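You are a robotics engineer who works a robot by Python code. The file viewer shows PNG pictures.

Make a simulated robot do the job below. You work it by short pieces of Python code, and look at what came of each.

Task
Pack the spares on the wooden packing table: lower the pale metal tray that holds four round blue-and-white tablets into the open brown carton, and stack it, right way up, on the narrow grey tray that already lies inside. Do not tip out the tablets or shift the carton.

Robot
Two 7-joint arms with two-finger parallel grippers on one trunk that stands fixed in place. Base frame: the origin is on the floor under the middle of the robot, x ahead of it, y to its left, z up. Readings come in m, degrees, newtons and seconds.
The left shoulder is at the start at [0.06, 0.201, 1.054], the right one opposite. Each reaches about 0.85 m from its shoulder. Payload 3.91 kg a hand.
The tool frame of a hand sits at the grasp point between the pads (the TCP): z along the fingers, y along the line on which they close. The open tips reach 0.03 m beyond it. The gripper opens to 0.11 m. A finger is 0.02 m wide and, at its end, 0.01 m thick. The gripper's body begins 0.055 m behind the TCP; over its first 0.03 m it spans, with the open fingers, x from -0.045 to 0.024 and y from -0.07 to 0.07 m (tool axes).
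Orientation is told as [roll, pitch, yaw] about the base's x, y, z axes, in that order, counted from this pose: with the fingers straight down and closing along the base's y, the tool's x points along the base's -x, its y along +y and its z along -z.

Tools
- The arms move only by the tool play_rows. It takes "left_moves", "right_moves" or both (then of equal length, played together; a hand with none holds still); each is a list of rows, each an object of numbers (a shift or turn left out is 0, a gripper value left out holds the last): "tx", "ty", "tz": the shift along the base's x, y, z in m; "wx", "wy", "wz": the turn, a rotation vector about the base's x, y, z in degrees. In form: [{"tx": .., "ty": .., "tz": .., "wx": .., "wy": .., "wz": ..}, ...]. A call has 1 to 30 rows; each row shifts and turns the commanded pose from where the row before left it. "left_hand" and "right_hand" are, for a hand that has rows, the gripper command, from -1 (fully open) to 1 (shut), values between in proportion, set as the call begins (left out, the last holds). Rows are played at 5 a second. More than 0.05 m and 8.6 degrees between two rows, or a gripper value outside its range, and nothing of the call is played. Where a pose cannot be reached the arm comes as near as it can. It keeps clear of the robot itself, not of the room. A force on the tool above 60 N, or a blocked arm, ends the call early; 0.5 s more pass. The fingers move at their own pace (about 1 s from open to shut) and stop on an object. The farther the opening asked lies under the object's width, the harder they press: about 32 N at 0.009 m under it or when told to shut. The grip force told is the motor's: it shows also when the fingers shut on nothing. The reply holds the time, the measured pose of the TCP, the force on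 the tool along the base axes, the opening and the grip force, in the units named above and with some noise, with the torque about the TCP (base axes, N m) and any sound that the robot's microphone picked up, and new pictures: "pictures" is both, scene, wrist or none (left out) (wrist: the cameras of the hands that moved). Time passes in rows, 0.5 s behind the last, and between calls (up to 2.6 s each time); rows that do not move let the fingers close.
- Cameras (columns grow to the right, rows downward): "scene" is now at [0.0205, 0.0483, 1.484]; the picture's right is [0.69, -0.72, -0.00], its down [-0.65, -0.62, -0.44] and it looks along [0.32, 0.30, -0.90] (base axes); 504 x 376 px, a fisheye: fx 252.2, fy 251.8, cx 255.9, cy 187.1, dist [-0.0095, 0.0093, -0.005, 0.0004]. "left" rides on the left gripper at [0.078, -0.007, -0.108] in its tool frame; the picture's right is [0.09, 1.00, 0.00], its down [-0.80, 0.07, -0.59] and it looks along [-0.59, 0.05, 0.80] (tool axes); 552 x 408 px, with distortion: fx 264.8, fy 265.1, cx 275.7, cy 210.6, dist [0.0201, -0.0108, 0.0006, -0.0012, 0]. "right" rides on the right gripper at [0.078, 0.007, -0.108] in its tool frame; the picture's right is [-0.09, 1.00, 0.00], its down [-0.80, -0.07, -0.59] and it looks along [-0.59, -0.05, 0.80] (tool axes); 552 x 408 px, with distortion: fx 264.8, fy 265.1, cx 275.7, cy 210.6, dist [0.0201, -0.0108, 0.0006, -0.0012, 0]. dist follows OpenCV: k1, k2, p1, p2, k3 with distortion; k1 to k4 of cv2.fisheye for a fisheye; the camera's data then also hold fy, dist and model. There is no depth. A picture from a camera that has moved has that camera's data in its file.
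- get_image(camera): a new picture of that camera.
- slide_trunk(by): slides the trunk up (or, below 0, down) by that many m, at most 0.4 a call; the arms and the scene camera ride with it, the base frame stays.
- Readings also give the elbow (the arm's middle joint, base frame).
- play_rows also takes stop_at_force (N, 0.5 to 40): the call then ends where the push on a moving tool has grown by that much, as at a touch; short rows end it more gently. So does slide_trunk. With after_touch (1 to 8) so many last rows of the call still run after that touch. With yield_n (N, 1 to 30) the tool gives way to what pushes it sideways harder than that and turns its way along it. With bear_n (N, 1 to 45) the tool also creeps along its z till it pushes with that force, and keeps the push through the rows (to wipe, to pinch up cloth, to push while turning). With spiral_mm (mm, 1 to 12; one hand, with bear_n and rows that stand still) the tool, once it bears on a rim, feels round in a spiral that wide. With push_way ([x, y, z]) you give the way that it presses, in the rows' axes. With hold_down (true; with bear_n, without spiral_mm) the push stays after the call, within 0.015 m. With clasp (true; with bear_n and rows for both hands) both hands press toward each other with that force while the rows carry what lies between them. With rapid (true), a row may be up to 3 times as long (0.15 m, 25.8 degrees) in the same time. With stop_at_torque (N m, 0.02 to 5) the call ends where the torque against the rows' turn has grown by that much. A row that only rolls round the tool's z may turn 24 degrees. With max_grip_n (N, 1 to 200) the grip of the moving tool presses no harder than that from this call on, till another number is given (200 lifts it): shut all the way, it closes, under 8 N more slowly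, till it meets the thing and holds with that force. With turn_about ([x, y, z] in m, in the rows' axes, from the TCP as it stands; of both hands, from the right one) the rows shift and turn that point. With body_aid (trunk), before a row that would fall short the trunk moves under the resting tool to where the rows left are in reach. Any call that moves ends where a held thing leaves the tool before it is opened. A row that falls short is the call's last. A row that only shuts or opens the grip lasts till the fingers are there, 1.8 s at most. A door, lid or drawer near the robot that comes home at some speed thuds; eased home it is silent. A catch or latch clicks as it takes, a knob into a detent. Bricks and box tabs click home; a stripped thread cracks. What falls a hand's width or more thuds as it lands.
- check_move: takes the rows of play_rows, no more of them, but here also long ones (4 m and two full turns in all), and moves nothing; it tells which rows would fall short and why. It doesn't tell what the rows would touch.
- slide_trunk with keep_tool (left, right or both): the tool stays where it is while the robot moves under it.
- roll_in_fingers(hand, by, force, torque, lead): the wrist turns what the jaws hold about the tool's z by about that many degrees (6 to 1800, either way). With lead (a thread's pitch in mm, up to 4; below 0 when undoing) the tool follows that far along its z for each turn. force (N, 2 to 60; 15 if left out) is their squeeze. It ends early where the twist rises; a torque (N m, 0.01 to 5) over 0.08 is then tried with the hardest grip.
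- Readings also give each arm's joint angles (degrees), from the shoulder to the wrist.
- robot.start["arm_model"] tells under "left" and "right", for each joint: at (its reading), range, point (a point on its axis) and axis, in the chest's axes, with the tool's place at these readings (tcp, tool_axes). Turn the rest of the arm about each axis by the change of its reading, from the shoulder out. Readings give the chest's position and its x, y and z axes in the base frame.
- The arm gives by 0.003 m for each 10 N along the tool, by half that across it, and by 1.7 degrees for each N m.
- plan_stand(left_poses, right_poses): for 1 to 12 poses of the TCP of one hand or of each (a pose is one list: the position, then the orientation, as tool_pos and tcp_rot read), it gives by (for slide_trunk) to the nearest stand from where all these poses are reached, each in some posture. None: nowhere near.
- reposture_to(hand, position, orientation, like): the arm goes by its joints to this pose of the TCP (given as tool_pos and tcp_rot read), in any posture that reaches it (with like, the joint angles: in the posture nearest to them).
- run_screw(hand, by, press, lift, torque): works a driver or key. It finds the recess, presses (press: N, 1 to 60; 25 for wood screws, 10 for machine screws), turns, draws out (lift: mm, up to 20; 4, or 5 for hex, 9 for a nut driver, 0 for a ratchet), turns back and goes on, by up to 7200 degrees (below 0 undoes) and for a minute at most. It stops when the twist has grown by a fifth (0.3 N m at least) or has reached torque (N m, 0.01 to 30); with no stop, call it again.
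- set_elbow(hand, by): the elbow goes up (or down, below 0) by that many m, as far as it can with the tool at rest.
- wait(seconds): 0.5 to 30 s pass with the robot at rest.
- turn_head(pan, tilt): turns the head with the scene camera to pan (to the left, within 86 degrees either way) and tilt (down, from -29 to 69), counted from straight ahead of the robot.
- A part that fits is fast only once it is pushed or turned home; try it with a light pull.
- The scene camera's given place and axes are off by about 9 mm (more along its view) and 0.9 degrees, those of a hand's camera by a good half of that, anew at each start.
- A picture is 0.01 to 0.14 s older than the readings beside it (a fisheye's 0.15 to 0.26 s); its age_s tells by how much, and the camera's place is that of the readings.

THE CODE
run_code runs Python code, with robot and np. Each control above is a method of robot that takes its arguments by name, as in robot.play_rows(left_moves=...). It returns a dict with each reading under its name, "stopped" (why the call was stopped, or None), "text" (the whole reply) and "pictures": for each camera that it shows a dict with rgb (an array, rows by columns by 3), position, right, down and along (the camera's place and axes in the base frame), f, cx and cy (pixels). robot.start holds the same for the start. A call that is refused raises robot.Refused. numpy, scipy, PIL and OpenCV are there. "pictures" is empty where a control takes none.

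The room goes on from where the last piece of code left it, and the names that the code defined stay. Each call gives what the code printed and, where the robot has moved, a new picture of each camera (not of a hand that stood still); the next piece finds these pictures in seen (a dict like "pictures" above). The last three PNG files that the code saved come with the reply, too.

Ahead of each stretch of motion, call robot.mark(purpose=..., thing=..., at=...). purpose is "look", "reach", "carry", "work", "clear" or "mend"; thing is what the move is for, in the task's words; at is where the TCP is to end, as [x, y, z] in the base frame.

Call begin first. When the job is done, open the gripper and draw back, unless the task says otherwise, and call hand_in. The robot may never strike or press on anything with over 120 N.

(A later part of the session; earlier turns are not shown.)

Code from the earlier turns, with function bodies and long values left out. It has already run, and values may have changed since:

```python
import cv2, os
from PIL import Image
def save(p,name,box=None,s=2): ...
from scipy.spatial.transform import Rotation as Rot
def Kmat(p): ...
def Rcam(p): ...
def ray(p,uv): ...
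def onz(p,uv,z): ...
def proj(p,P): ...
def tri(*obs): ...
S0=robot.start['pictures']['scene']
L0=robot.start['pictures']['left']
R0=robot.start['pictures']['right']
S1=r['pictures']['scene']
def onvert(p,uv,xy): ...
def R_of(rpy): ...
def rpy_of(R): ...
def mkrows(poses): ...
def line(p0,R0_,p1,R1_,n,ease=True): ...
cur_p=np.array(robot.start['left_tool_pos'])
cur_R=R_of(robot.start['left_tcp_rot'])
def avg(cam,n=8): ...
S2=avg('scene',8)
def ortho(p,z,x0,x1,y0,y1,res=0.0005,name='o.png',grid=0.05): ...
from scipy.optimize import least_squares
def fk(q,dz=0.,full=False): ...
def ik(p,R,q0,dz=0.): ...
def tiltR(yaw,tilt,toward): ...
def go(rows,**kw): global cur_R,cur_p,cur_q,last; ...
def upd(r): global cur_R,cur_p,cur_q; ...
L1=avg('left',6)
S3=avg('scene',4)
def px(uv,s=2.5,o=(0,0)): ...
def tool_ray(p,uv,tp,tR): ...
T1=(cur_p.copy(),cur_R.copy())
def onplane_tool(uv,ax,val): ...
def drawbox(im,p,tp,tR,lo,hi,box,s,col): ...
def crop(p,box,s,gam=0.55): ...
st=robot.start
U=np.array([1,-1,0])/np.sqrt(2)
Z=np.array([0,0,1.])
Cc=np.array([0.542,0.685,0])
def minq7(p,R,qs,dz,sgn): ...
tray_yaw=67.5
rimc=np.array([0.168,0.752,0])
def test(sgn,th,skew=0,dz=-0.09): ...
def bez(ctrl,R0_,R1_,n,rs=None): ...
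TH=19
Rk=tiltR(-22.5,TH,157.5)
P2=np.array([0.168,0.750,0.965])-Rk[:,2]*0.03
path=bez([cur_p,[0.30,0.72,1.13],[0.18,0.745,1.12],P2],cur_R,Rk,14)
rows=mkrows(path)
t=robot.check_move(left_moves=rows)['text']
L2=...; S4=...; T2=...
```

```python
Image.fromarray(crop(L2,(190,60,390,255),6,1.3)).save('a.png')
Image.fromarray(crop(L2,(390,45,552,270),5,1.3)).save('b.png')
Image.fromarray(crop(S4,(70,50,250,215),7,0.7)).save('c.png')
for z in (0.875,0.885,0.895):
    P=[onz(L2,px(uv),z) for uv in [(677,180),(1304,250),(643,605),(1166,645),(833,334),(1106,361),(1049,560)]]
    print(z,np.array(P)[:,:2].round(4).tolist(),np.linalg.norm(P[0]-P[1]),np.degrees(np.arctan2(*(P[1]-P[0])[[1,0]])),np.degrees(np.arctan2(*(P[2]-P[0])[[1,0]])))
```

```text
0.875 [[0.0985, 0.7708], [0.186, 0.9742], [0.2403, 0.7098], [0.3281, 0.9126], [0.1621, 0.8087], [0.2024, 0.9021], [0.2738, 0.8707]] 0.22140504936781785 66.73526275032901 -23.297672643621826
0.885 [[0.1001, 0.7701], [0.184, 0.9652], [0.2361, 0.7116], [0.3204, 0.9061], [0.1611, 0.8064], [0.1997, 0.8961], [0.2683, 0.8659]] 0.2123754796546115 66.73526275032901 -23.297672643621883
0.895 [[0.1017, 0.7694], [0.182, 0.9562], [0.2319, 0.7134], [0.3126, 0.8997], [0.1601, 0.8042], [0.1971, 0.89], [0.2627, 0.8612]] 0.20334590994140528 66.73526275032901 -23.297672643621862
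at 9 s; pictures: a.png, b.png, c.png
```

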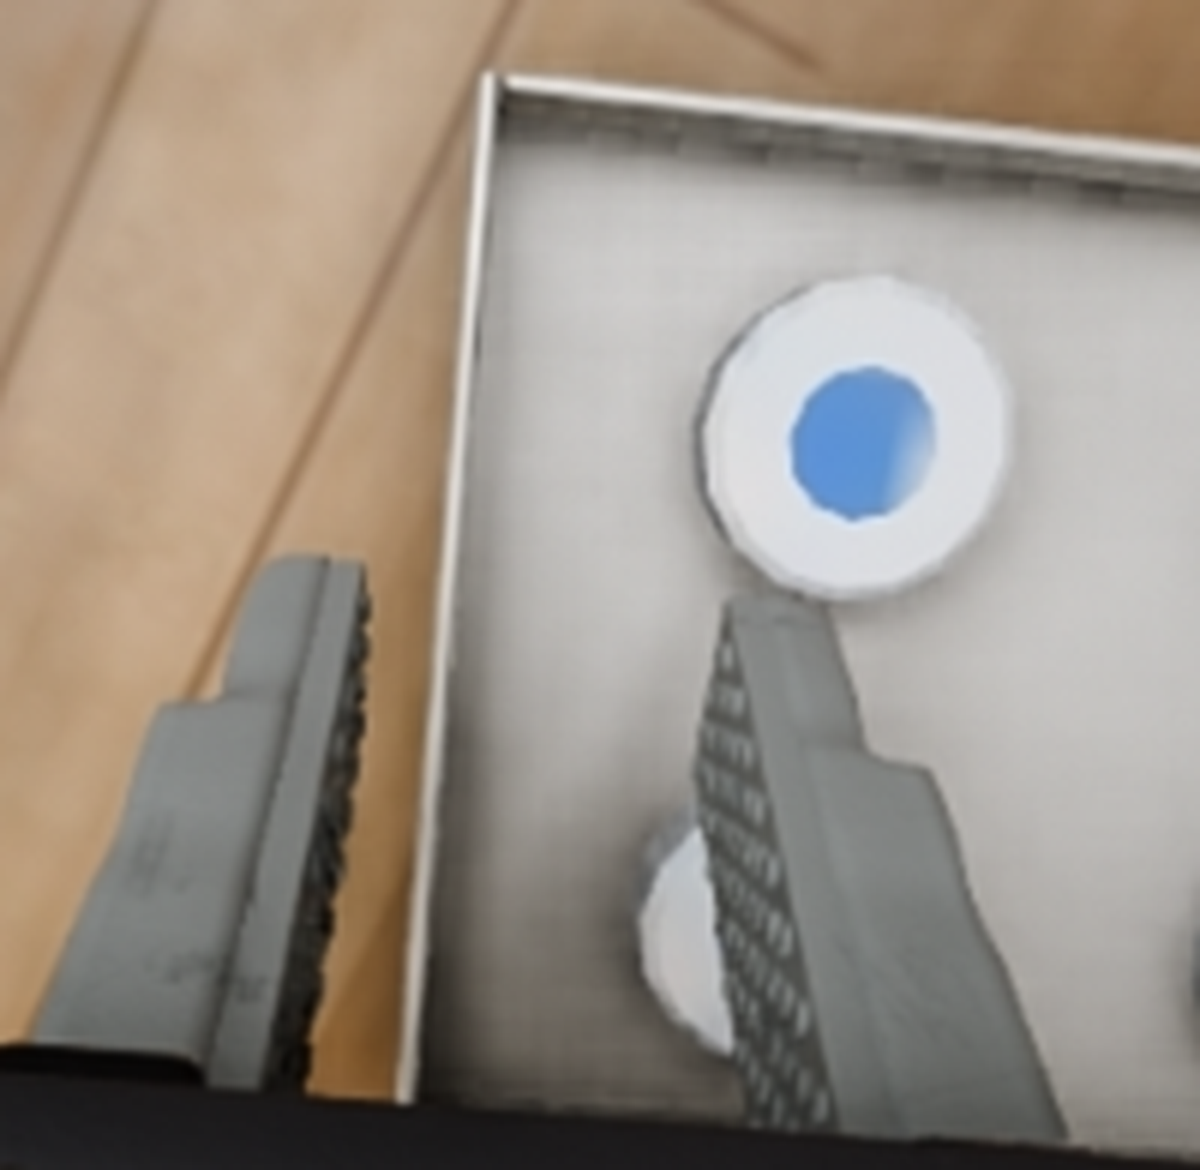

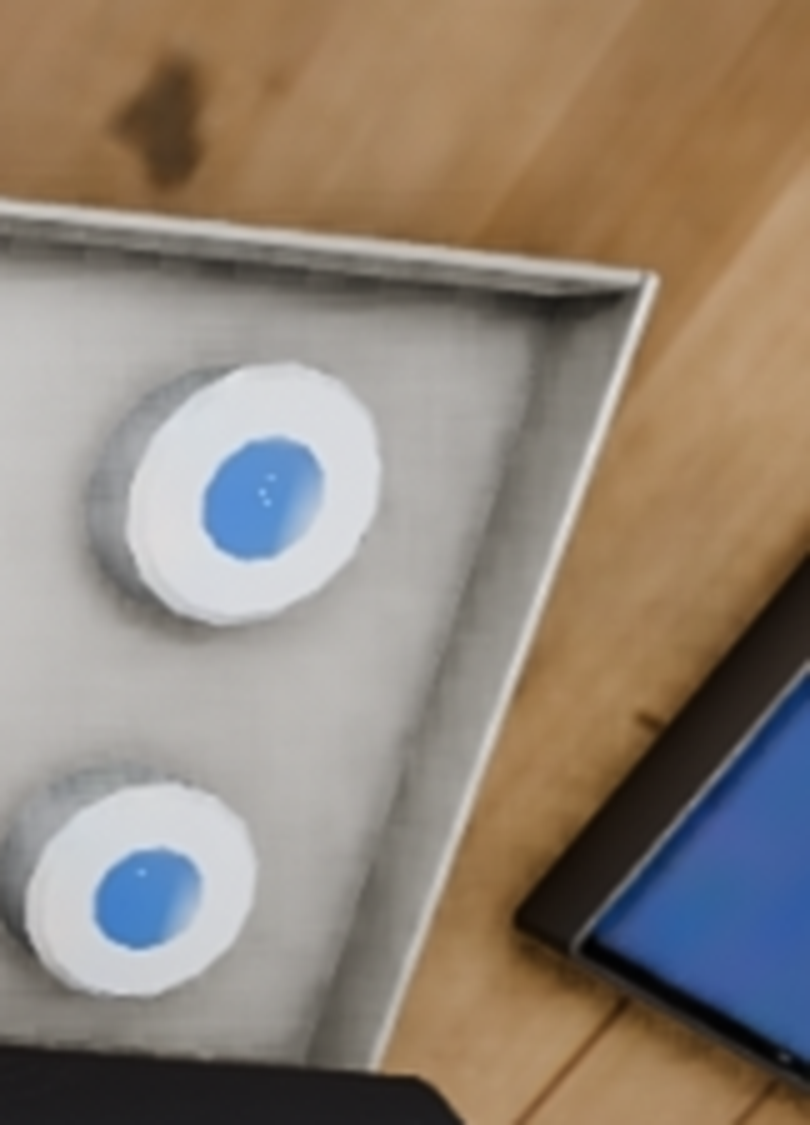

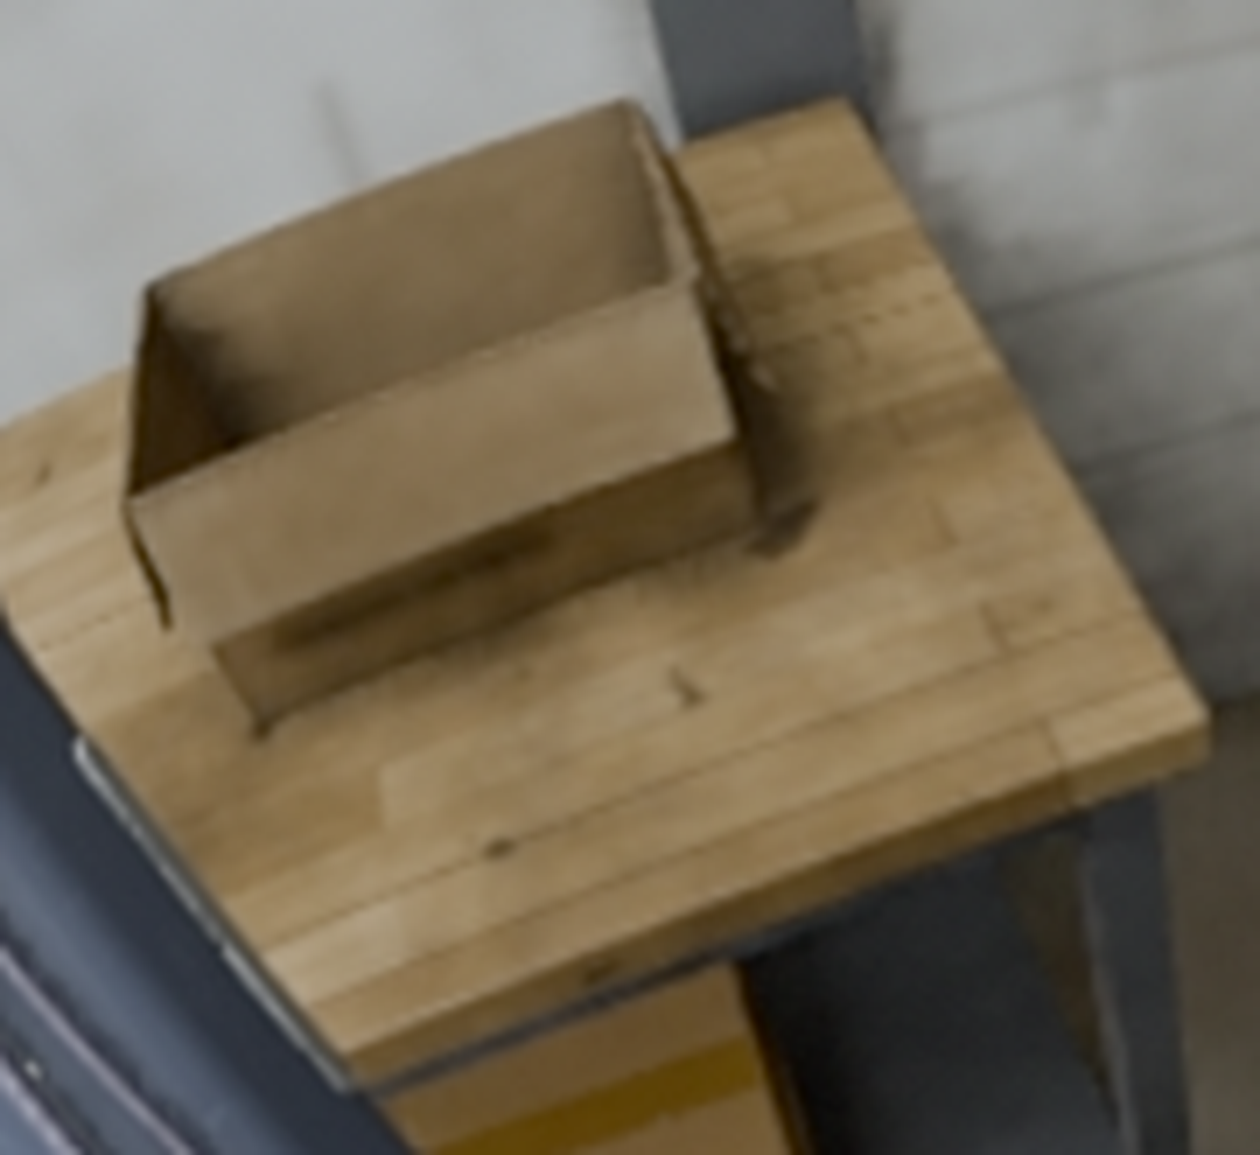

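```python
def adj(p,*ds):
    q=dict(p);R=Rcam(p);pos=np.array(p['position'],float)
    for d in ds:
        pos=pos+R@d[:3];R=R@Rot.from_rotvec(d[3:]).as_matrix()
    q.update(position=pos,right=R[:,0],down=R[:,1],along=R[:,2]);return q
CT=dict(L0);R_=R_of(st['left_tcp_rot'])
# nominal hand camera in the tool frame
Rs=[T[1].T@Rcam(p) for p,T in ((L0,(0,R_)),(L1,T1),(L2,T2))];Rn=Rot.from_matrix(Rs).mean().as_matrix()
ps=[T[1].T@(p['position']-T[0]) for p,T in ((L0,(np.array(st['left_tool_pos']),R_)),(L1,T1),(L2,T2))];print(ps,[Rot.from_matrix(Rn.T@r).as_rotvec(degrees=True) for r in Rs])
CT.update(position=np.array([0.078,-0.007,-0.108]),right=Rn[:,0],down=Rn[:,1],along=Rn[:,2])
views=dict(L0=L0,L1=L1,L2=L2,S0=S0,S1=S1,S2=S2,S4=S4)
def rect(c,yaw,L,W,z,a,b):
    e=np.array([np.cos(yaw),np.sin(yaw)]);f=np.array([-e[1],e[0]]);return np.r_[c+e*a*L/2+f*b*W/2,z]
par=dict(h=np.zeros(6),s=np.zeros(6),zt=[0.868],tyaw=[-0.785],seam=[0.545,0.585,0.625],cc=[0.54,0.687],cy=[-0.785],cL=[0.286],cW=[0.21],cz=[1.033],
 tc=[0.207,0.835],ty=[1.165],tL=[0.205],tW=[0.15],tz=[0.89],bz=[0.888],b1=[0.16,0.805],b2=[0.2,0.893],b3=[0.265,0.863],b4=[0.226,0.78],
 k1=[0.45,0.485],k2=[0.52,0.246],k3=[0.347,0.535],k4=[0.13,0.89],k5=[0.45,1.1],k6=[0.48,0.29],k7=[0.52,0.34],k8=[0.33,0.62],k9=[0.43,0.59],fw=[0.009],
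 gc=[0.538,0.687],gy=[-0.79],gL=[0.24],gW=[0.123],gz=[0.885])
for k in views: par['v'+k]=np.zeros(6)
def build(P,extra=None):
    C={k:adj(p,P['h'] if k[0]=='L' else P['s'],P['v'+k]) for k,p in views.items()};C['T']=adj(CT,P['h'])
    r=[];names=[]
    def pt(v,X,uv,sg=0.7,n=''): r.append((proj(C[v],X)[0]-np.array(uv))/sg);names.append(v+' '+n)
    def ln(v,A,B,uv,sg=0.7,n=''):
        o,d=ray(C[v],uv);m=np.cross(A-o,B-o);m/=np.linalg.norm(m);r.append([m@d*280/sg]);names.append(v+' ln '+n)
    zt=P['zt'][0];T=lambda k:np.r_[P[k],zt]
    s4=lambda uv:px(uv,7,(70,50));l0=lambda uv:px(uv,2);s2=lambda uv:px(uv,12,(30,135));l1z=lambda uv:px(uv,4,(130,0))
    l2a=lambda uv:px(uv,6,(190,60));l2b=lambda uv:px(uv,5,(390,45))
    pt('L0',T('k1'),l0((660,375)),1,'k1');pt('L1',T('k1'),px((95,274)),1,'k1');pt('S4',T('k1'),s4((689,694)),.7,'k1')
    pt('L0',T('k2'),l0((351,420)),1,'k2');pt('S4',T('k2'),s4((1210,712)),.7,'k2');pt('S0',T('k2'),px((1283,530),4),1,'k2');pt('S1',T('k2'),px((1097,755),4,(100,80)),1,'k2')
    pt('L0',T('k3'),l0((768,233)),.7,'k3');pt('S4',T('k3'),s4((499,849)),.5,'k3');pt('S0',T('k3'),px((870,461),4),.5,'k3');pt('S1',T('k3'),px((717,606),4,(100,80)),.5,'k3')
    pt('L1',T('k5'),px((1284,70)),1,'k5');pt('S4',T('k5'),s4((43,473)),.7,'k5')
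    pt('L2',T('k4'),l2b((168,122)),1.5,'k4');pt('S2',T('k4'),s2((207,655)),1.2,'k4')
    pt('L0',T('k6'),l0((433,402)),1,'k6');pt('S4',T('k6'),s4((1044,720)),1,'k6')
    pt('L0',T('k7'),l0((475,436)),1,'k7');pt('S4',T('k7'),s4((1003,652)),1,'k7')
    pt('L1',T('k9'),px((299,191)),1,'k9');pt('S4',T('k9'),s4((523,675)),1,'k9')
    e=np.array([np.cos(P['tyaw'][0]),np.sin(P['tyaw'][0]),0]);f=np.cross(Z,e)
    sm=lambda i:(f*P['seam'][i]+Z*zt-e,f*P['seam'][i]+Z*zt+e)
    for uv in [(490,0),(277,580)]: ln('L2',*sm(0),px(uv),1.2,'edge')
    ln('L0',*sm(0),l0((351,420)),1.2,'edge');ln('L0',*sm(0),l0((866,0)),1.5,'edge');ln('S4',*sm(0),s4((345,1052)),1,'edge')
    for uv in [(152,0),(0,385)]: ln('L2',*sm(1),l2a(uv),.7,'s1')
    for uv in [(433,402),(965,0)]: ln('L0',*sm(1),l0(uv),.7,'s1')
    for uv in [(517,0),(192,690)]: ln('L2',*sm(2),l2a(uv),.7,'s2')
    for uv in [(475,436),(1100,5)]: ln('L0',*sm(2),l0(uv),.7,'s2')
    c=lambda a,b,z,m=0:rect(P['cc'],P['cy'][0],P['cL'][0]+2*m,P['cW'][0]+2*m,z,a,b);cz=P['cz'][0];fz=zt+0.004
    pt('L1',c(-1,1,cz),l1z((1236,579)),1,'c');pt('L1',c(1,1,fz),l1z((472,905)),1.2,'cf');pt('L1',c(-1,1,fz),l1z((910,355)),3,'cf2')
    ln('L1',c(-1,1,cz),c(-1,-1,cz),l1z((622,0)),1,'left');ln('L1',c(1,-1,cz),c(-1,-1,cz),l1z((355,0)),1,'near');ln('L1',c(1,-1,cz),c(-1,-1,cz),l1z((55,665)),1,'near')
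    ln('L1',c(1,1,cz),c(-1,1,cz),l1z((790,995)),1.5,'far');ln('L1',c(1,1,fz),c(1,-1,fz),l1z((175,812)),1.2,'rightf')
    for ab,uv in (((-1,-1),(132,497)),((-1,1),(150,290)),((1,1),(624,99)),((1,-1),(684,283))): pt('S4',c(*ab,cz,0.003),s4(uv),.8,'c%s'%(ab,))
    pt('S4',c(-1,-1,zt,.004),s4((264,725)),1,'cb');pt('L0',c(-1,-1,zt,.004),l0((1036,291)),2,'cb')
    t=lambda a,b,z,m=0:rect(P['tc'],P['ty'][0],P['tL'][0]+2*m,P['tW'][0]+2*m,z,a,b);tz=P['tz'][0]
    pt('L2',t(-1,1,tz),l2a((489,78)),.5,'t');pt('L2',t(1,1,tz),l2b((651,277)),.5,'t');ln('L2',t(-1,1,tz),t(-1,-1,tz),l2a((405,1095)),.5,'t');ln('L2',t(1,1,tz),t(1,-1,tz),l2b((378,1065)),.5,'t')
    pt('L2',t(1,1,zt+.002,-.001),l2b((543,298)),1.5,'tf');ln('L2',t(1,1,zt+.002,-.001),t(1,-1,zt+.002,-.001),l2b((305,1055)),1.5,'tf')
    for ab,uv in (((1,1),(170,445)),((1,-1),(495,182)),((-1,-1),(678,515))): pt('S2',t(*ab,tz),s2(uv),.7,'t')
    for k,a,b in (('b1',l2a((863,443)),(283,470)),('b2',l2b((264,498)),(283,470)),('b3',l2b((149,898)),(442,330))):
        pt('L2',np.r_[P[k],P['bz']],a,.5,k)
    for k,uv in (('b1',(349,637)),('b2',(283,470)),('b3',(442,330)),('b4',(517,488))): pt('S2',np.r_[P[k],P['bz']],s2(uv),.3,k)
    for k,uv in (('b2',(516,365)),('b3',(583,339)),('b4',(594,394))): pt('S0',np.r_[P[k],P['bz']],px(uv,4),.5,k)
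    g=lambda a,b,z:rect(P['gc'],P['gy'][0],P['gL'][0],P['gW'][0],z,a,b);gz=P['gz'][0]
    for ab,uv in (((-1,-1),(471,70)),((-1,1),(805,347)),((1,1),(417,862))): pt('L1',g(*ab,gz),l1z(uv),.7,'g')
    ln('L1',g(-1,-1,gz),g(1,-1,gz),l1z((210,585)),.7,'g');ln('L1',g(1,1,gz),g(1,-1,gz),l1z((188,786)),.7,'g')
    r.append([(gz-zt-0.018)/0.003]);names.append('gz')
    w=P['fw'][0]
    pt('T',[w,.055,.03],l1z((990,663)),1.2,'f');pt('T',[-w,.055,.03],l1z((950,772)),1.2,'f');pt('T',[w,-.055,.03],l1z((208,588)),1.2,'f');pt('T',[-w,-.055,.03],l1z((220,705)),2,'f')
    pt('T',[w,.0164,.03],l2a((728,600)),1.2,'f');pt('T',[-w,.0164,.03],l2a((694,765)),2,'f');pt('T',[w,-.0164,.03],l2a((364,562)),1.2,'f')
    lp=np.array([0.328,0.392,1.106]);rp=np.array(st['right_tool_pos'])
    pt('S2',lp+[0,.06,-.03],px((418,868),8,(80,30)),1.2,'F');pt('S2',lp+[0,-.06,-.03],px((728,950),8,(80,30)),1.2,'F');pt('S2',rp+[0,.06,-.03],px((157,1110),8,(255,0)),1.5,'F')
    pt('S1',lp+[0,.06,-.03],px((228,742),8,(265,110)),1.2,'F');pt('S1',lp+[0,-.06,-.03],px((474,996),8,(265,110)),1.2,'F')
    if extra: extra(P,C,pt,ln,r,names,dict(c=c,t=t,g=g,T=T,sm=sm))
    r.append(P['h']/np.r_[[.003]*3,[.006]*3]);r.append(P['s']/np.r_[.005,.005,.008,[.01]*3]);r.append([(w-.0095)/.001]);names+=['h','s','w']
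    for k in views: r.append(P['v'+k]/np.r_[[.001]*3,[.002]*3]);names.append('v'+k)
    return r,names,C
def solve(par,extra=None):
    ks=list(par);sz=[len(par[k]) for k in ks];ix=np.r_[0,np.cumsum(sz)]
    un=lambda x:{k:x[ix[i]:ix[i+1]] for i,k in enumerate(ks)}
    s=least_squares(lambda x:np.concatenate(build(un(x),extra)[0]),np.concatenate([np.array(par[k],float) for k in ks]),loss='soft_l1',f_scale=2,x_scale=0.01)
    P=un(s.x);sd=un(np.sqrt(np.diag(np.linalg.pinv(s.jac.T@s.jac))));r,n,C=build(P,extra)
    print('cost',s.cost,[(a,np.round(b,1).tolist()) for a,b in zip(n,r) if np.abs(b).max()>2])
    for k in ks:
        if k[0] not in 'vk': print(k,P[k],sd[k])
    return P,C
P,C=solve(par)
```

```text
[array([ 0.0759, -0.0074, -0.1086]), array([ 0.0773, -0.0076, -0.1069]), array([ 0.0778, -0.0055, -0.1087])] [array([-0.0423,  0.0328, -0.1065]), array([0.1018, 0.0572, 0.0554]), array([-0.0596, -0.0899,  0.051 ])]
code17:77: RuntimeWarning: invalid value encountered in sqrt
  P=un(s.x);sd=un(np.sqrt(np.diag(np.linalg.pinv(s.jac.T@s.jac))));r,n,C=build(P,extra)
cost 25.490121802960545 []
h [-0.0013  0.0039  0.0031  0.0002 -0.0035 -0.0104] [0.0007 0.0007 0.001  0.0037 0.0039 0.0031]
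s [ 0.0002 -0.003   0.0046  0.0048  0.0081  0.0018] [0.0026 0.0029 0.003  0.0041 0.0036 0.0027]
zt [0.8772] [0.0018]
tyaw [-0.7857] [0.0034]
seam [0.542  0.5712 0.614 ] [0.0015 0.0014 0.0014]
cc [0.5387 0.6827] [0.0018 0.0016]
cy [-0.7818] [0.0051]
cL [0.2782] [0.0021]
cW [0.2007] [0.0024]
cz [1.0381] [0.0022]
tc [0.2128 0.8274] [0.0015 0.0016]
ty [1.1722] [0.004]
tL [0.1971] [0.0019]
tW [0.1476] [0.0022]
tz [0.8973] [0.0021]
bz [0.8987] [0.0025]
b1 [0.163  0.7997] [0.0011 0.0014]
b2 [0.1981 0.8831] [0.0013 0.002 ]
b3 [0.2626 0.8555] [0.0017 0.0018]
b4 [0.2274 0.7724] [0.0016 0.0025]
fw [0.0093] [0.0003]
gc [0.5377 0.6826] [0.0024 0.0015]
gy [-0.7813] [0.0055]
gL [0.2349] [0.0028]
gW [0.1188] [0.0016]
gz [0.8952] [0.0035]
at 9 s; pictures: none, as the robot has not moved
```

```python
def grasp_pose(P,ztip,off=0.005):
    ty=P['ty'][0];f=np.array([-np.sin(ty),np.cos(ty),0])
    rim=rect(P['tc'],ty,P['tL'][0],P['tW'][0],ztip,-1,0)
    R=tiltR(np.degrees(ty)-90,TH,np.degrees(ty)+90)
    return rim+f*off-R[:,2]*0.03,R
P3,Rk=grasp_pose(P,0.896)
cmd=(path[-1][0],path[-1][1])
rows=mkrows(line(cur_p,cur_R,P3,Rk,6));t=robot.check_move(left_moves=rows)['text'];print(t,P3,rpy_of(Rk))
robot.mark(purpose="reach",thing="pale metal tray with four tablets",at=grasp_pose(P,0.884)[0].tolist())
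go(rows)
L3=avg('left',6);T3=(cur_p.copy(),cur_R.copy())
Image.fromarray(crop(L3,(150,0,552,280),3.5,1.3)).save('a.png')
```

```text
every row is in reach [0.1789 0.7347 0.9244] [ -0.      19.     -22.8367]
clock: 10.9
left_tool_pos: [0.1803, 0.7347, 0.9247]
left_tcp_rot: [-0.1, 19.1, -23.0]
left_wrist_force: [0.3, 0.6, -0.5]
left_torque: [-0.03, -0.03, -0.01]
left_finger_gap: 0.0327
left_finger_force: 0.1
left_joint angles: [58.5, 32.8, -16.5, 67.6, -18.9, 61.6, -84.5]
left_elbow: [0.1555, 0.4482, 1.2696]
left joints allow a turn about the tool's z of: [100.0, -290.0]
trunk travel left (down, up): [-0.498, 0.092]
chest position: [0.0019, 0.0016, 1.0541]
chest axes: [[1.0, 0.0, -0.0013], [0.0, 1.0, -0.0017], [0.0013, 0.0017, 1.0]]
head pan, tilt: [20.0, 58.0]
at 11 s; pictures: scene, left, a.png
```

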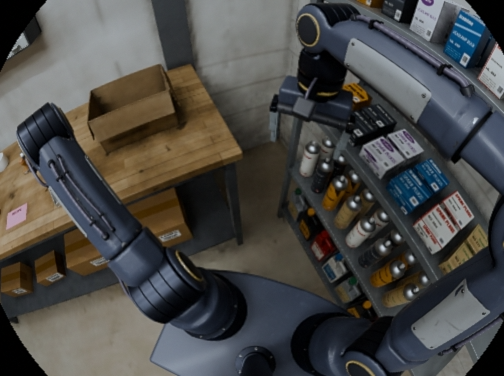

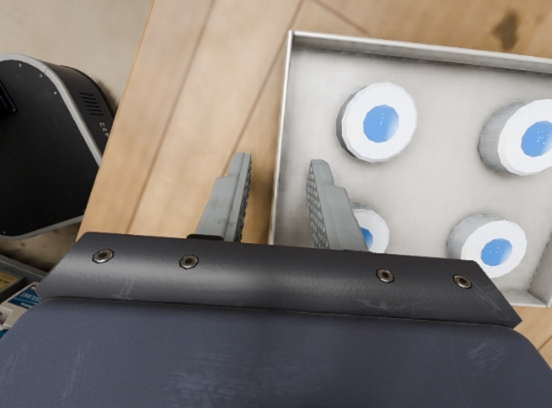

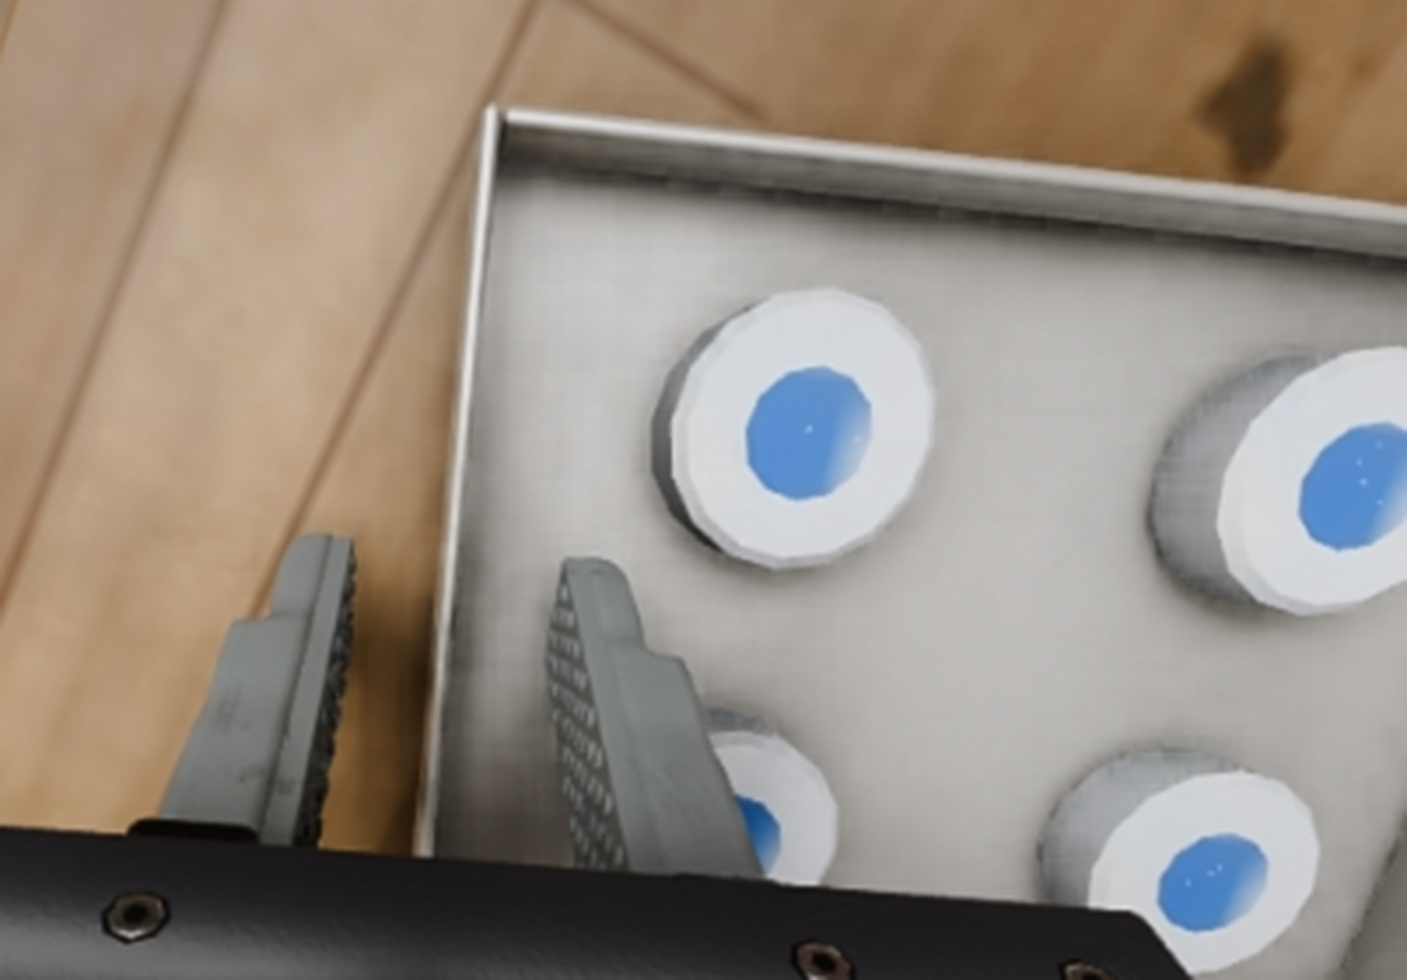

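```python
Image.fromarray(crop(L3,(480,250,552,340),10,1.0)).save('a.png')
views['L3']=L3;P['vL3']=np.zeros(6);P['ka']=[0.09,0.82]
def ex1(P,C,pt,ln,r,names,F):
    l3=lambda uv:px(uv,3.5,(150,0));t=F['t'];tz=P['tz'][0]
    pt('L3',t(-1,1,tz),l3((492,112)),.5,'t');ln('L3',t(-1,1,tz),t(-1,-1,tz),l3((427,852)),.5,'t');ln('L3',t(-1,1,tz),t(1,1,tz),l3((1400,213)),.5,'t')
    for k,uv in (('b1',(810,433)),('b2',(1364,486)),('b3',(1213,882))): pt('L3',np.r_[P[k],P['bz']],l3(uv),.5 if k!='b2' else 1,k)
    pt('L3',F['T']('k4'),l3((1255,105)),1.5,'k4')
    pt('L3',F['T']('ka'),l3((765,118)),2,'ka');pt('L2',F['T']('ka'),px((818,72),6,(190,60)),2,'ka')
    for uv in [(220,0),(0,608)]: ln('L3',*F['sm'](1),l3(uv),.7,'s1')
    for uv in [(538,0),(254,610)]: ln('L3',*F['sm'](2),l3(uv),.7,'s2')
    ln('L3',t(-1,-1,tz),t(1,-1,tz),(530,306.5),1,'tW')
P,C=solve(P,ex1)
```

```text
cost 29.456037292688194 []
h [-0.0013  0.0037  0.0031 -0.001  -0.0034 -0.0103] [0.0007 0.0007 0.001  0.0035 0.0036 0.0029]
s [-0.0001 -0.0031  0.0048  0.0048  0.0089  0.0017] [0.0025 0.0029 0.003  0.0041 0.0035 0.0026]
zt [0.8769] [0.0017]
tyaw [-0.7854] [0.0031]
seam [0.5423 0.5715 0.6141] [0.0015 0.0013 0.0013]
cc [0.5391 0.6827] [0.0017 0.0015]
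cy [-0.782] [0.005]
cL [0.2786] [0.002]
cW [0.2011] [0.0023]
cz [1.0378] [0.0022]
tc [0.2134 0.8273] [0.0011 0.0012]
ty [1.1738] [0.0035]
tL [0.1971] [0.0017]
tW [0.148] [0.0016]
tz [0.8968] [0.0018]
bz [0.8976] [0.0021]
b1 [0.1634 0.7998] [0.0009 0.001 ]
b2 [0.1986 0.8835] [0.0011 0.0017]
b3 [0.2631 0.8556] [0.0014 0.0015]
b4 [0.2279 0.7728] [0.0015 0.0023]
fw [0.0093] [0.0003]
gc [0.5381 0.6826] [0.0024 0.0014]
gy [-0.7814] [0.0055]
gL [0.2352] [0.0028]
gW [0.119] [0.0016]
gz [0.8949] [0.0034]
at 11 s; pictures: a.png
```

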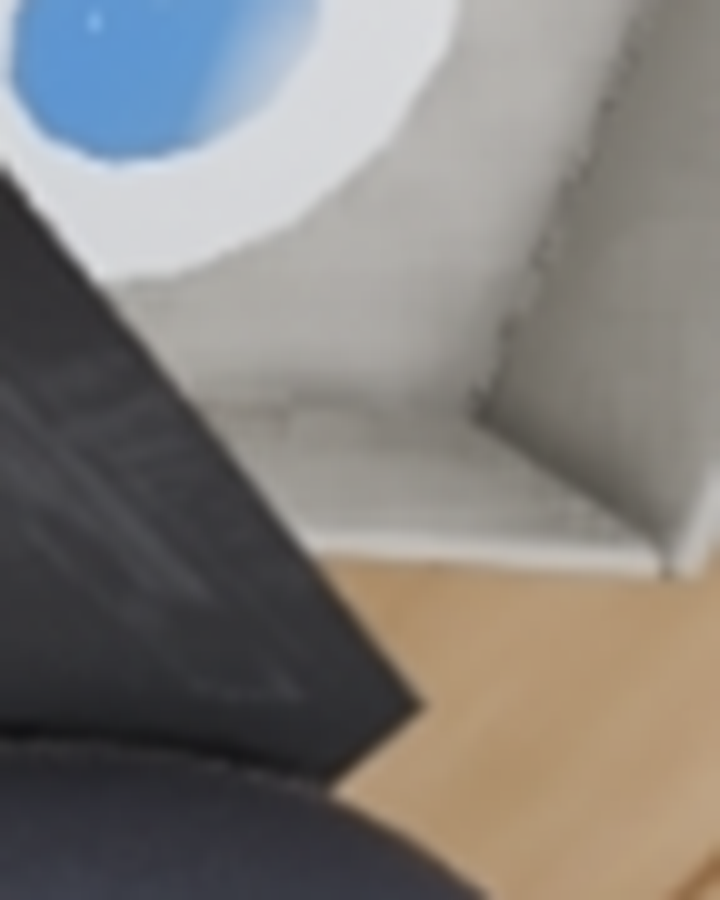

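```python
def ex2(P,C,pt,ln,r,names,F):
    ex1(P,C,pt,ln,r,names,F);r.pop();names.pop()
    a=lambda uv:px(uv,10,(480,250));t=F['t']
    pt('L3',t(1,-1,P['tz'][0]),a((683,562)),.6,'tc');pt('L3',t(1,-1,P['zt'][0]+.002,-.001),a((480,417)),.8,'tcf')
P,C=solve(P,ex2)
cy=P['cy'][0];U=np.array([np.cos(cy),np.sin(cy),0]);V=np.cross(Z,U);Cc=np.r_[P['cc'],0]
def place_pose(ztip,u=-0.071,v=0.005,skew=0):
    R=tiltR(np.degrees(cy)-90+skew,TH,np.degrees(cy)+90+skew)
    return Cc+u*U+v*V+ztip*Z-R[:,2]*0.03,R
for vtop in (0.005,-0.005,-0.012):
    PP=[(cur_p,cur_R),grasp_pose(P,1.07-0.09)]+[place_pose(z-0.09,v=v) for z,v in ((1.07,vtop),(1.04,vtop),(1.0,0.003),(0.95,0.005),(0.90,0.005))]
    print(vtop,robot.check_move(left_moves=mkrows(PP))['text'])
```

```text
cost 31.338346515860195 [('L2 tf', [2.2, -0.9])]
h [-0.0014  0.0035  0.003  -0.0024 -0.003  -0.0102] [0.0007 0.0006 0.001  0.0033 0.0035 0.0029]
s [-0.0002 -0.0031  0.0048  0.0049  0.009   0.0017] [0.0025 0.0029 0.003  0.0041 0.0035 0.0026]
zt [0.8771] [0.0017]
tyaw [-0.7853] [0.0031]
seam [0.5425 0.5717 0.6142] [0.0014 0.0013 0.0013]
cc [0.5392 0.6827] [0.0017 0.0015]
cy [-0.7819] [0.005]
cL [0.2787] [0.002]
cW [0.2012] [0.0023]
cz [1.0379] [0.0022]
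tc [0.2136 0.8281] [0.001  0.0011]
ty [1.1736] [0.0034]
tL [0.1986] [0.0016]
tW [0.1486] [0.0012]
tz [0.8948] [0.0016]
bz [0.8977] [0.0019]
b1 [0.1635 0.7998] [0.0009 0.001 ]
b2 [0.1986 0.8834] [0.0011 0.0016]
b3 [0.2633 0.8557] [0.0014 0.0014]
b4 [0.2279 0.7726] [0.0015 0.0022]
fw [0.0094] [0.0003]
gc [0.5384 0.6826] [0.0023 0.0014]
gy [-0.7812] [0.0054]
gL [0.2352] [0.0028]
gW [0.119] [0.0016]
gz [0.8951] [0.0034]
0.005 every row is in reach
-0.005 every row is in reach
-0.012 every row is in reach
at 11 s; pictures: scene
```

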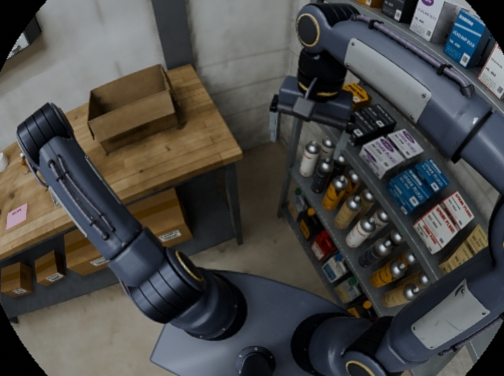

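```python
Pg,Rk=grasp_pose(P,0.886)
rows=mkrows(line(P3,Rk,Pg,Rk,3,False))+[dict(tz=-0.001)]*8
go(rows,stop_at_force=2.5)
print('tip',cur_p+cur_R[:,2]*0.03)
```

```text
clock: 12.5
left_tool_pos: [0.1814, 0.736, 0.9154]
left_tcp_rot: [0.0, 19.1, -23.0]
left_wrist_force: [0.0, -0.3, 1.0]
left_torque: [0.0, 0.04, -0.01]
left_finger_gap: 0.0327
left_finger_force: 0.0
left_joint angles: [58.8, 33.8, -16.5, 67.5, -18.8, 60.7, -84.3]
left_elbow: [0.1552, 0.4512, 1.264]
left joints allow a turn about the tool's z of: [100.0, -290.0]
trunk travel left (down, up): [-0.498, 0.092]
chest position: [0.0019, 0.0015, 1.054]
chest axes: [[1.0, 0.0, -0.0013], [0.0, 1.0, -0.0016], [0.0013, 0.0016, 1.0]]
head pan, tilt: [20.0, 58.0]
stopped in row 5 (left hand): the force on the tool changed by as much as was asked; the commanded pose now lies on the row's line, as far along as the tool got
tip [0.1724 0.7398 0.8871]
at 13 s; pictures: scene, left
```

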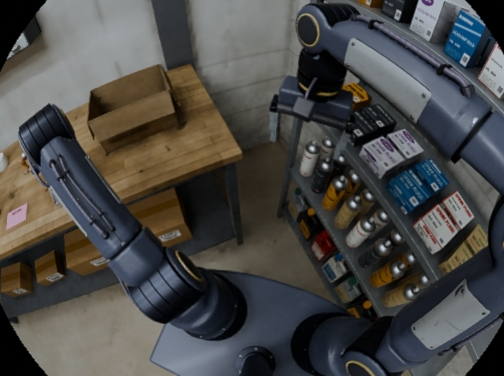

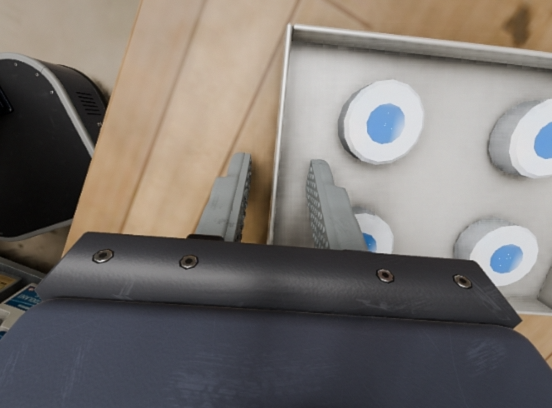

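```python
go([dict(tz=0.0004),dict(tz=0),dict(tz=0),dict(tz=0),dict(tz=0)],left_hand=1)
def pose_from_cam(p):
    R=Rcam(p)@Rn.T;return p['position']-R@np.array([0.078,-0.007,-0.108]),R
L4=avg('left',8);T4=pose_from_cam(L4);print(T4[0],rpy_of(T4[1]))
Image.fromarray(crop(L4,(150,0,552,340),3,1.3)).save('a.png')
```

```text
clock: 14.1
left_tool_pos: [0.1795, 0.7347, 0.9148]
left_tcp_rot: [-0.1, 19.1, -23.0]
left_wrist_force: [-1.3, -1.3, 1.3]
left_mean force: [-1.49, 0.35, 0.54]
left_torque: [0.03, 0.0, 0.03]
left_finger_gap: 0.0027
left_finger_force: 32.4
left_joint angles: [58.7, 33.7, -16.5, 67.7, -18.9, 60.7, -84.2]
left_elbow: [0.1584, 0.4455, 1.2656]
left joints allow a turn about the tool's z of: [100.0, -290.0]
trunk travel left (down, up): [-0.498, 0.092]
chest position: [0.0009, 0.0014, 1.053]
chest axes: [[1.0, 0.0, -0.0011], [0.0, 1.0, -0.0017], [0.0011, 0.0017, 1.0]]
head pan, tilt: [20.0, 58.0]
[0.1814 0.7359 0.9138] [ -0.1169  19.2262 -22.994 ]
at 14 s; pictures: scene, left, a.png
```

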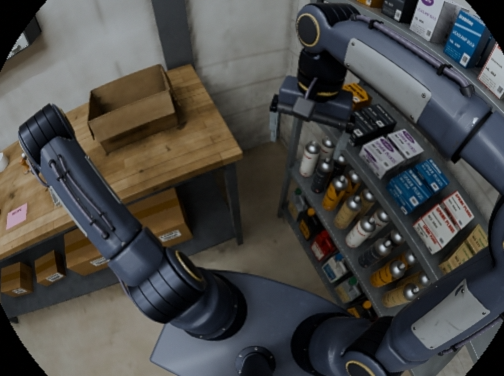

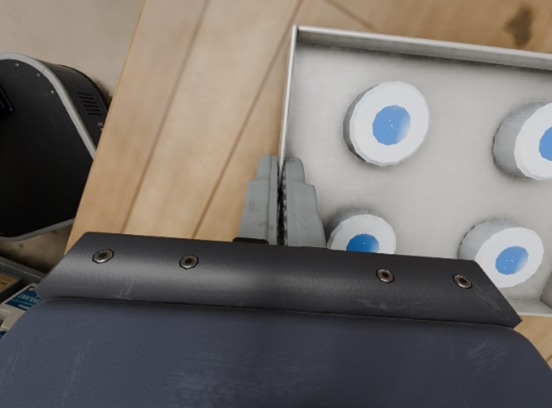

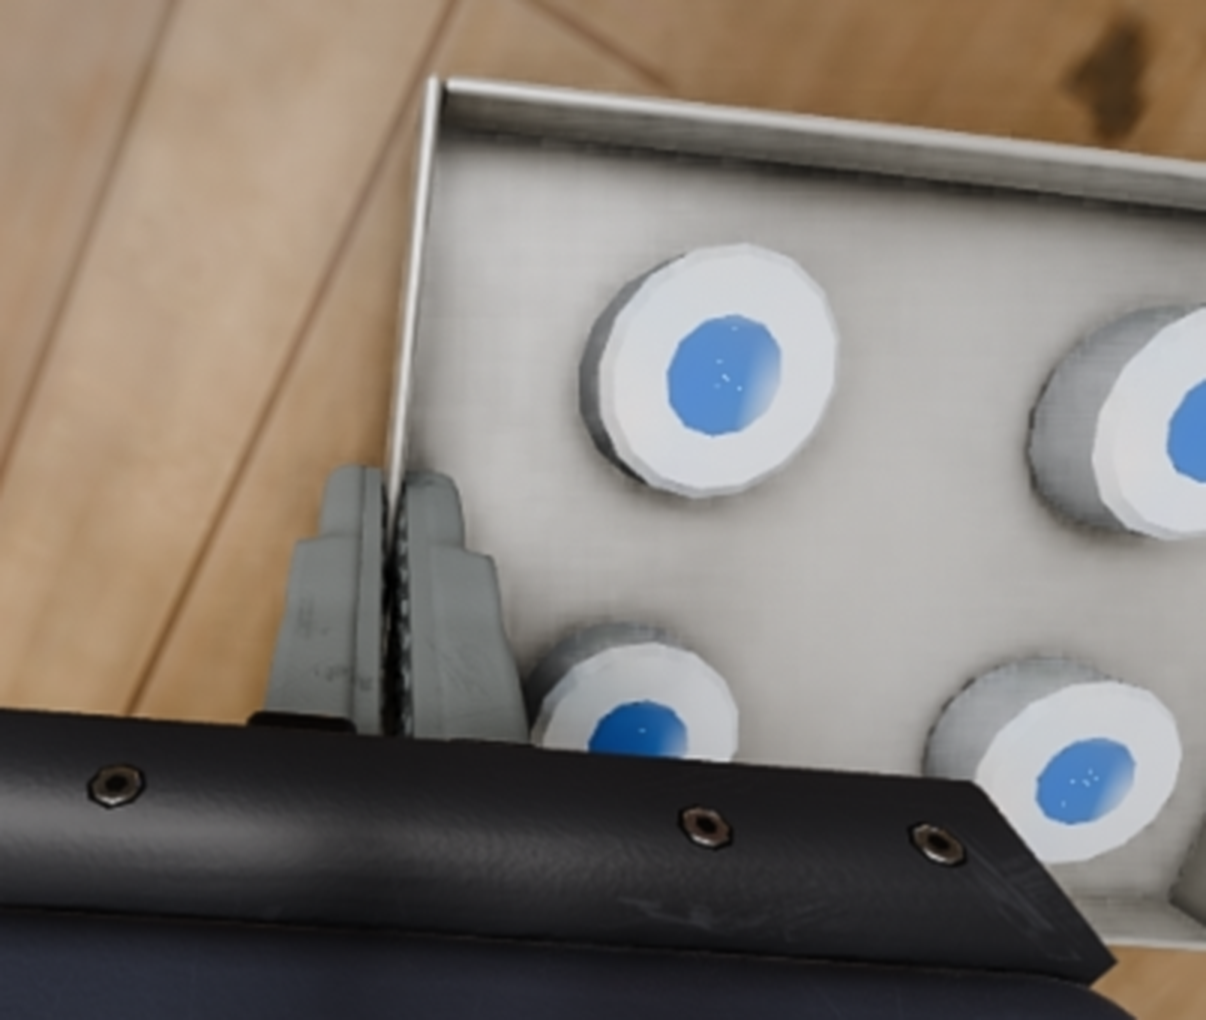

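```python
robot.mark(purpose="carry",thing="pale metal tray with four tablets",at=place_pose(0.905)[0].tolist())
go([dict(tz=z) for z in (0.002,0.005,0.008,0.01,0.008,0.005,0.002,0,0)])
L5=avg('left',8);T5=pose_from_cam(L5);print(T5[0],rpy_of(T5[1]))
Image.fromarray(crop(L5,(150,0,552,340),3,1.3)).save('a.png')
```

```text
clock: 16.7
left_tool_pos: [0.1789, 0.7357, 0.9547]
left_tcp_rot: [0.0, 19.2, -22.9]
left_wrist_force: [-0.4, -0.3, -4.7]
left_mean force: [0.03, 0.0, -4.14]
left_torque: [-0.4, 0.1, -0.03]
left_finger_gap: 0.0027
left_finger_force: 31.3
left_joint angles: [57.9, 30.2, -16.6, 66.0, -19.1, 65.6, -85.6]
left_elbow: [0.1498, 0.4362, 1.2806]
left joints allow a turn about the tool's z of: [90.0, -290.0]
trunk travel left (down, up): [-0.498, 0.092]
chest position: [0.0011, 0.0018, 1.053]
chest axes: [[1.0, 0.0, -0.0013], [0.0, 1.0, -0.0021], [0.0013, 0.0021, 1.0]]
head pan, tilt: [20.0, 58.0]
[0.1811 0.7356 0.9552] [ -0.0259  19.2369 -22.9583]
at 17 s; pictures: scene, left, a.png
```

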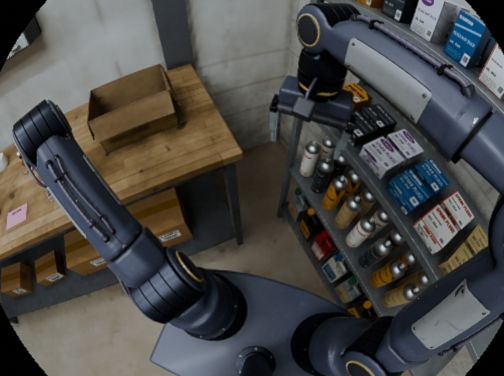

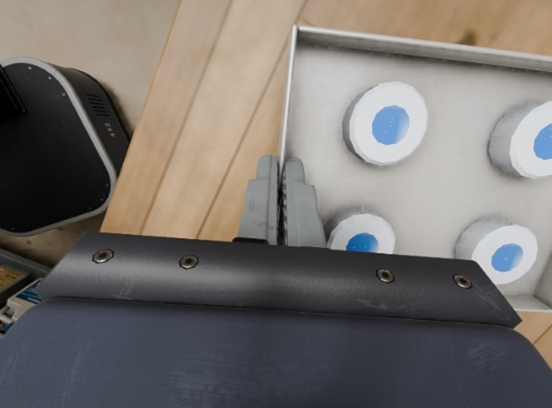

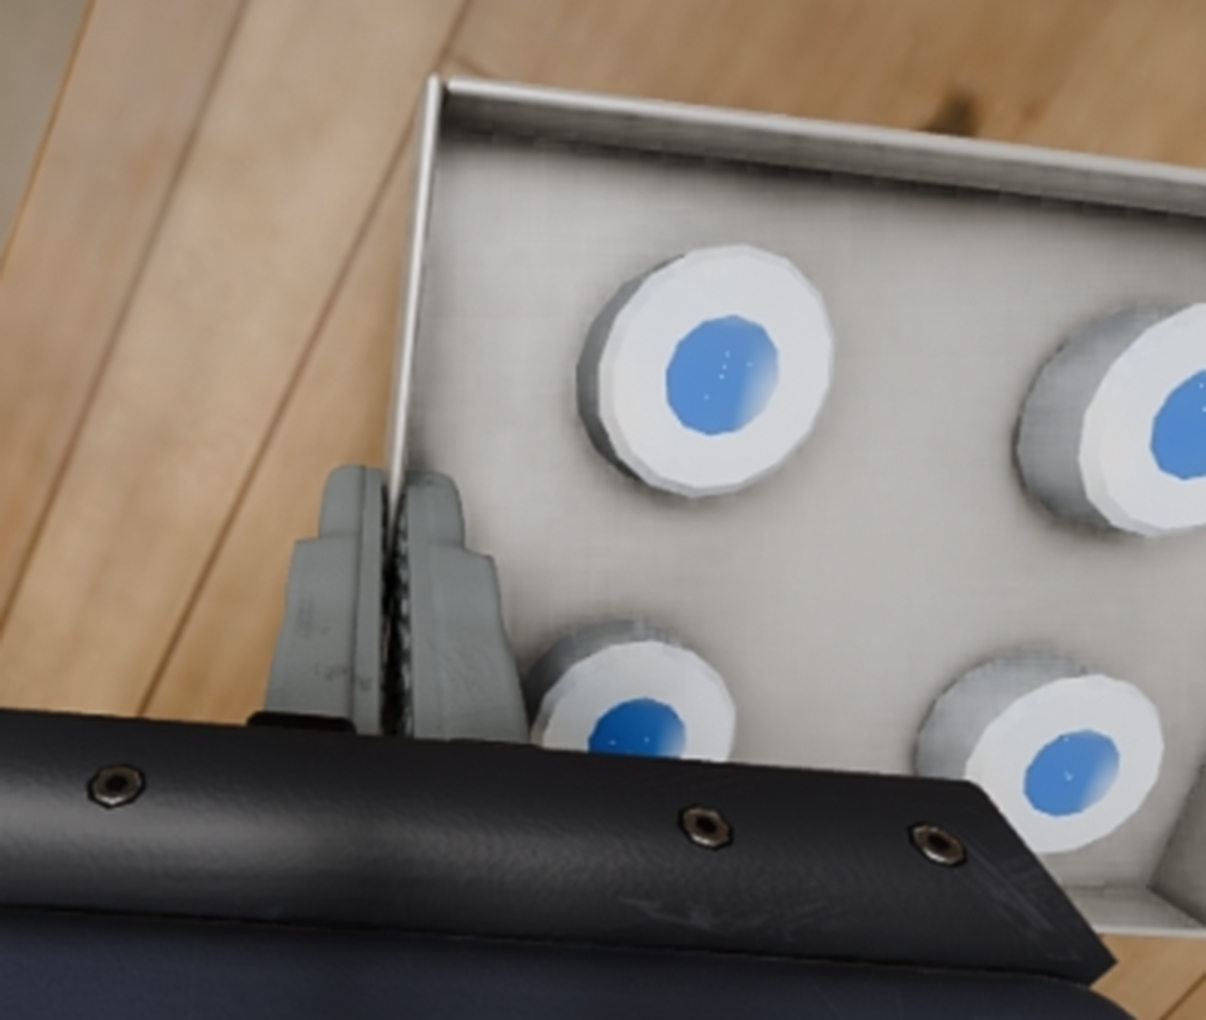

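```python
r=robot.slide_trunk(by=0.09,stop_at_force=15);upd(r)
L6=avg('left',6);T6=pose_from_cam(L6);print(T6[0],rpy_of(T6[1]))
def blue(p):
    a=np.asarray(p['rgb']).astype(float);m=((a[...,2]-a[...,0])>22)&(a[...,2]>110)
    n,l,s,c=cv2.connectedComponentsWithStats(m.astype(np.uint8));return [(c[i].round(1).tolist(),int(s[i,4])) for i in range(1,n) if s[i,4]>150]
for p in (L4,L5,L6): print(blue(p))
```

```text
clock: 23.0
left_tool_pos: [0.1793, 0.7349, 1.0454]
left_tcp_rot: [0.0, 19.3, -23.0]
left_wrist_force: [0.6, -0.3, -4.2]
left_torque: [-0.37, 0.15, -0.02]
left_finger_gap: 0.0027
left_finger_force: 32.1
left_joint angles: [57.8, 30.1, -16.6, 66.2, -19.2, 65.6, -85.5]
left_elbow: [0.1502, 0.4358, 1.3649]
trunk travel left (down, up): [-0.588, 0.002]
chest position: [0.0021, 0.0016, 1.1439]
chest axes: [[1.0, 0.0, -0.0013], [0.0, 1.0, -0.002], [0.0013, 0.002, 1.0]]
head pan, tilt: [20.0, 58.0]
[0.1807 0.7355 1.0445] [ -0.0098  19.2754 -22.9771]
[([390.5, 124.4], 1262), ([545.7, 144.6], 372), ([363.1, 242.9], 515), ([511.0, 259.8], 778)]
[([389.6, 124.6], 1223), ([543.3, 143.1], 562), ([362.7, 242.5], 535), ([506.4, 257.2], 736)]
[([389.6, 124.6], 1218), ([543.2, 143.0], 572), ([362.5, 242.5], 543), ([506.1, 257.1], 731)]
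at 23 s; pictures: scene, right, left
```

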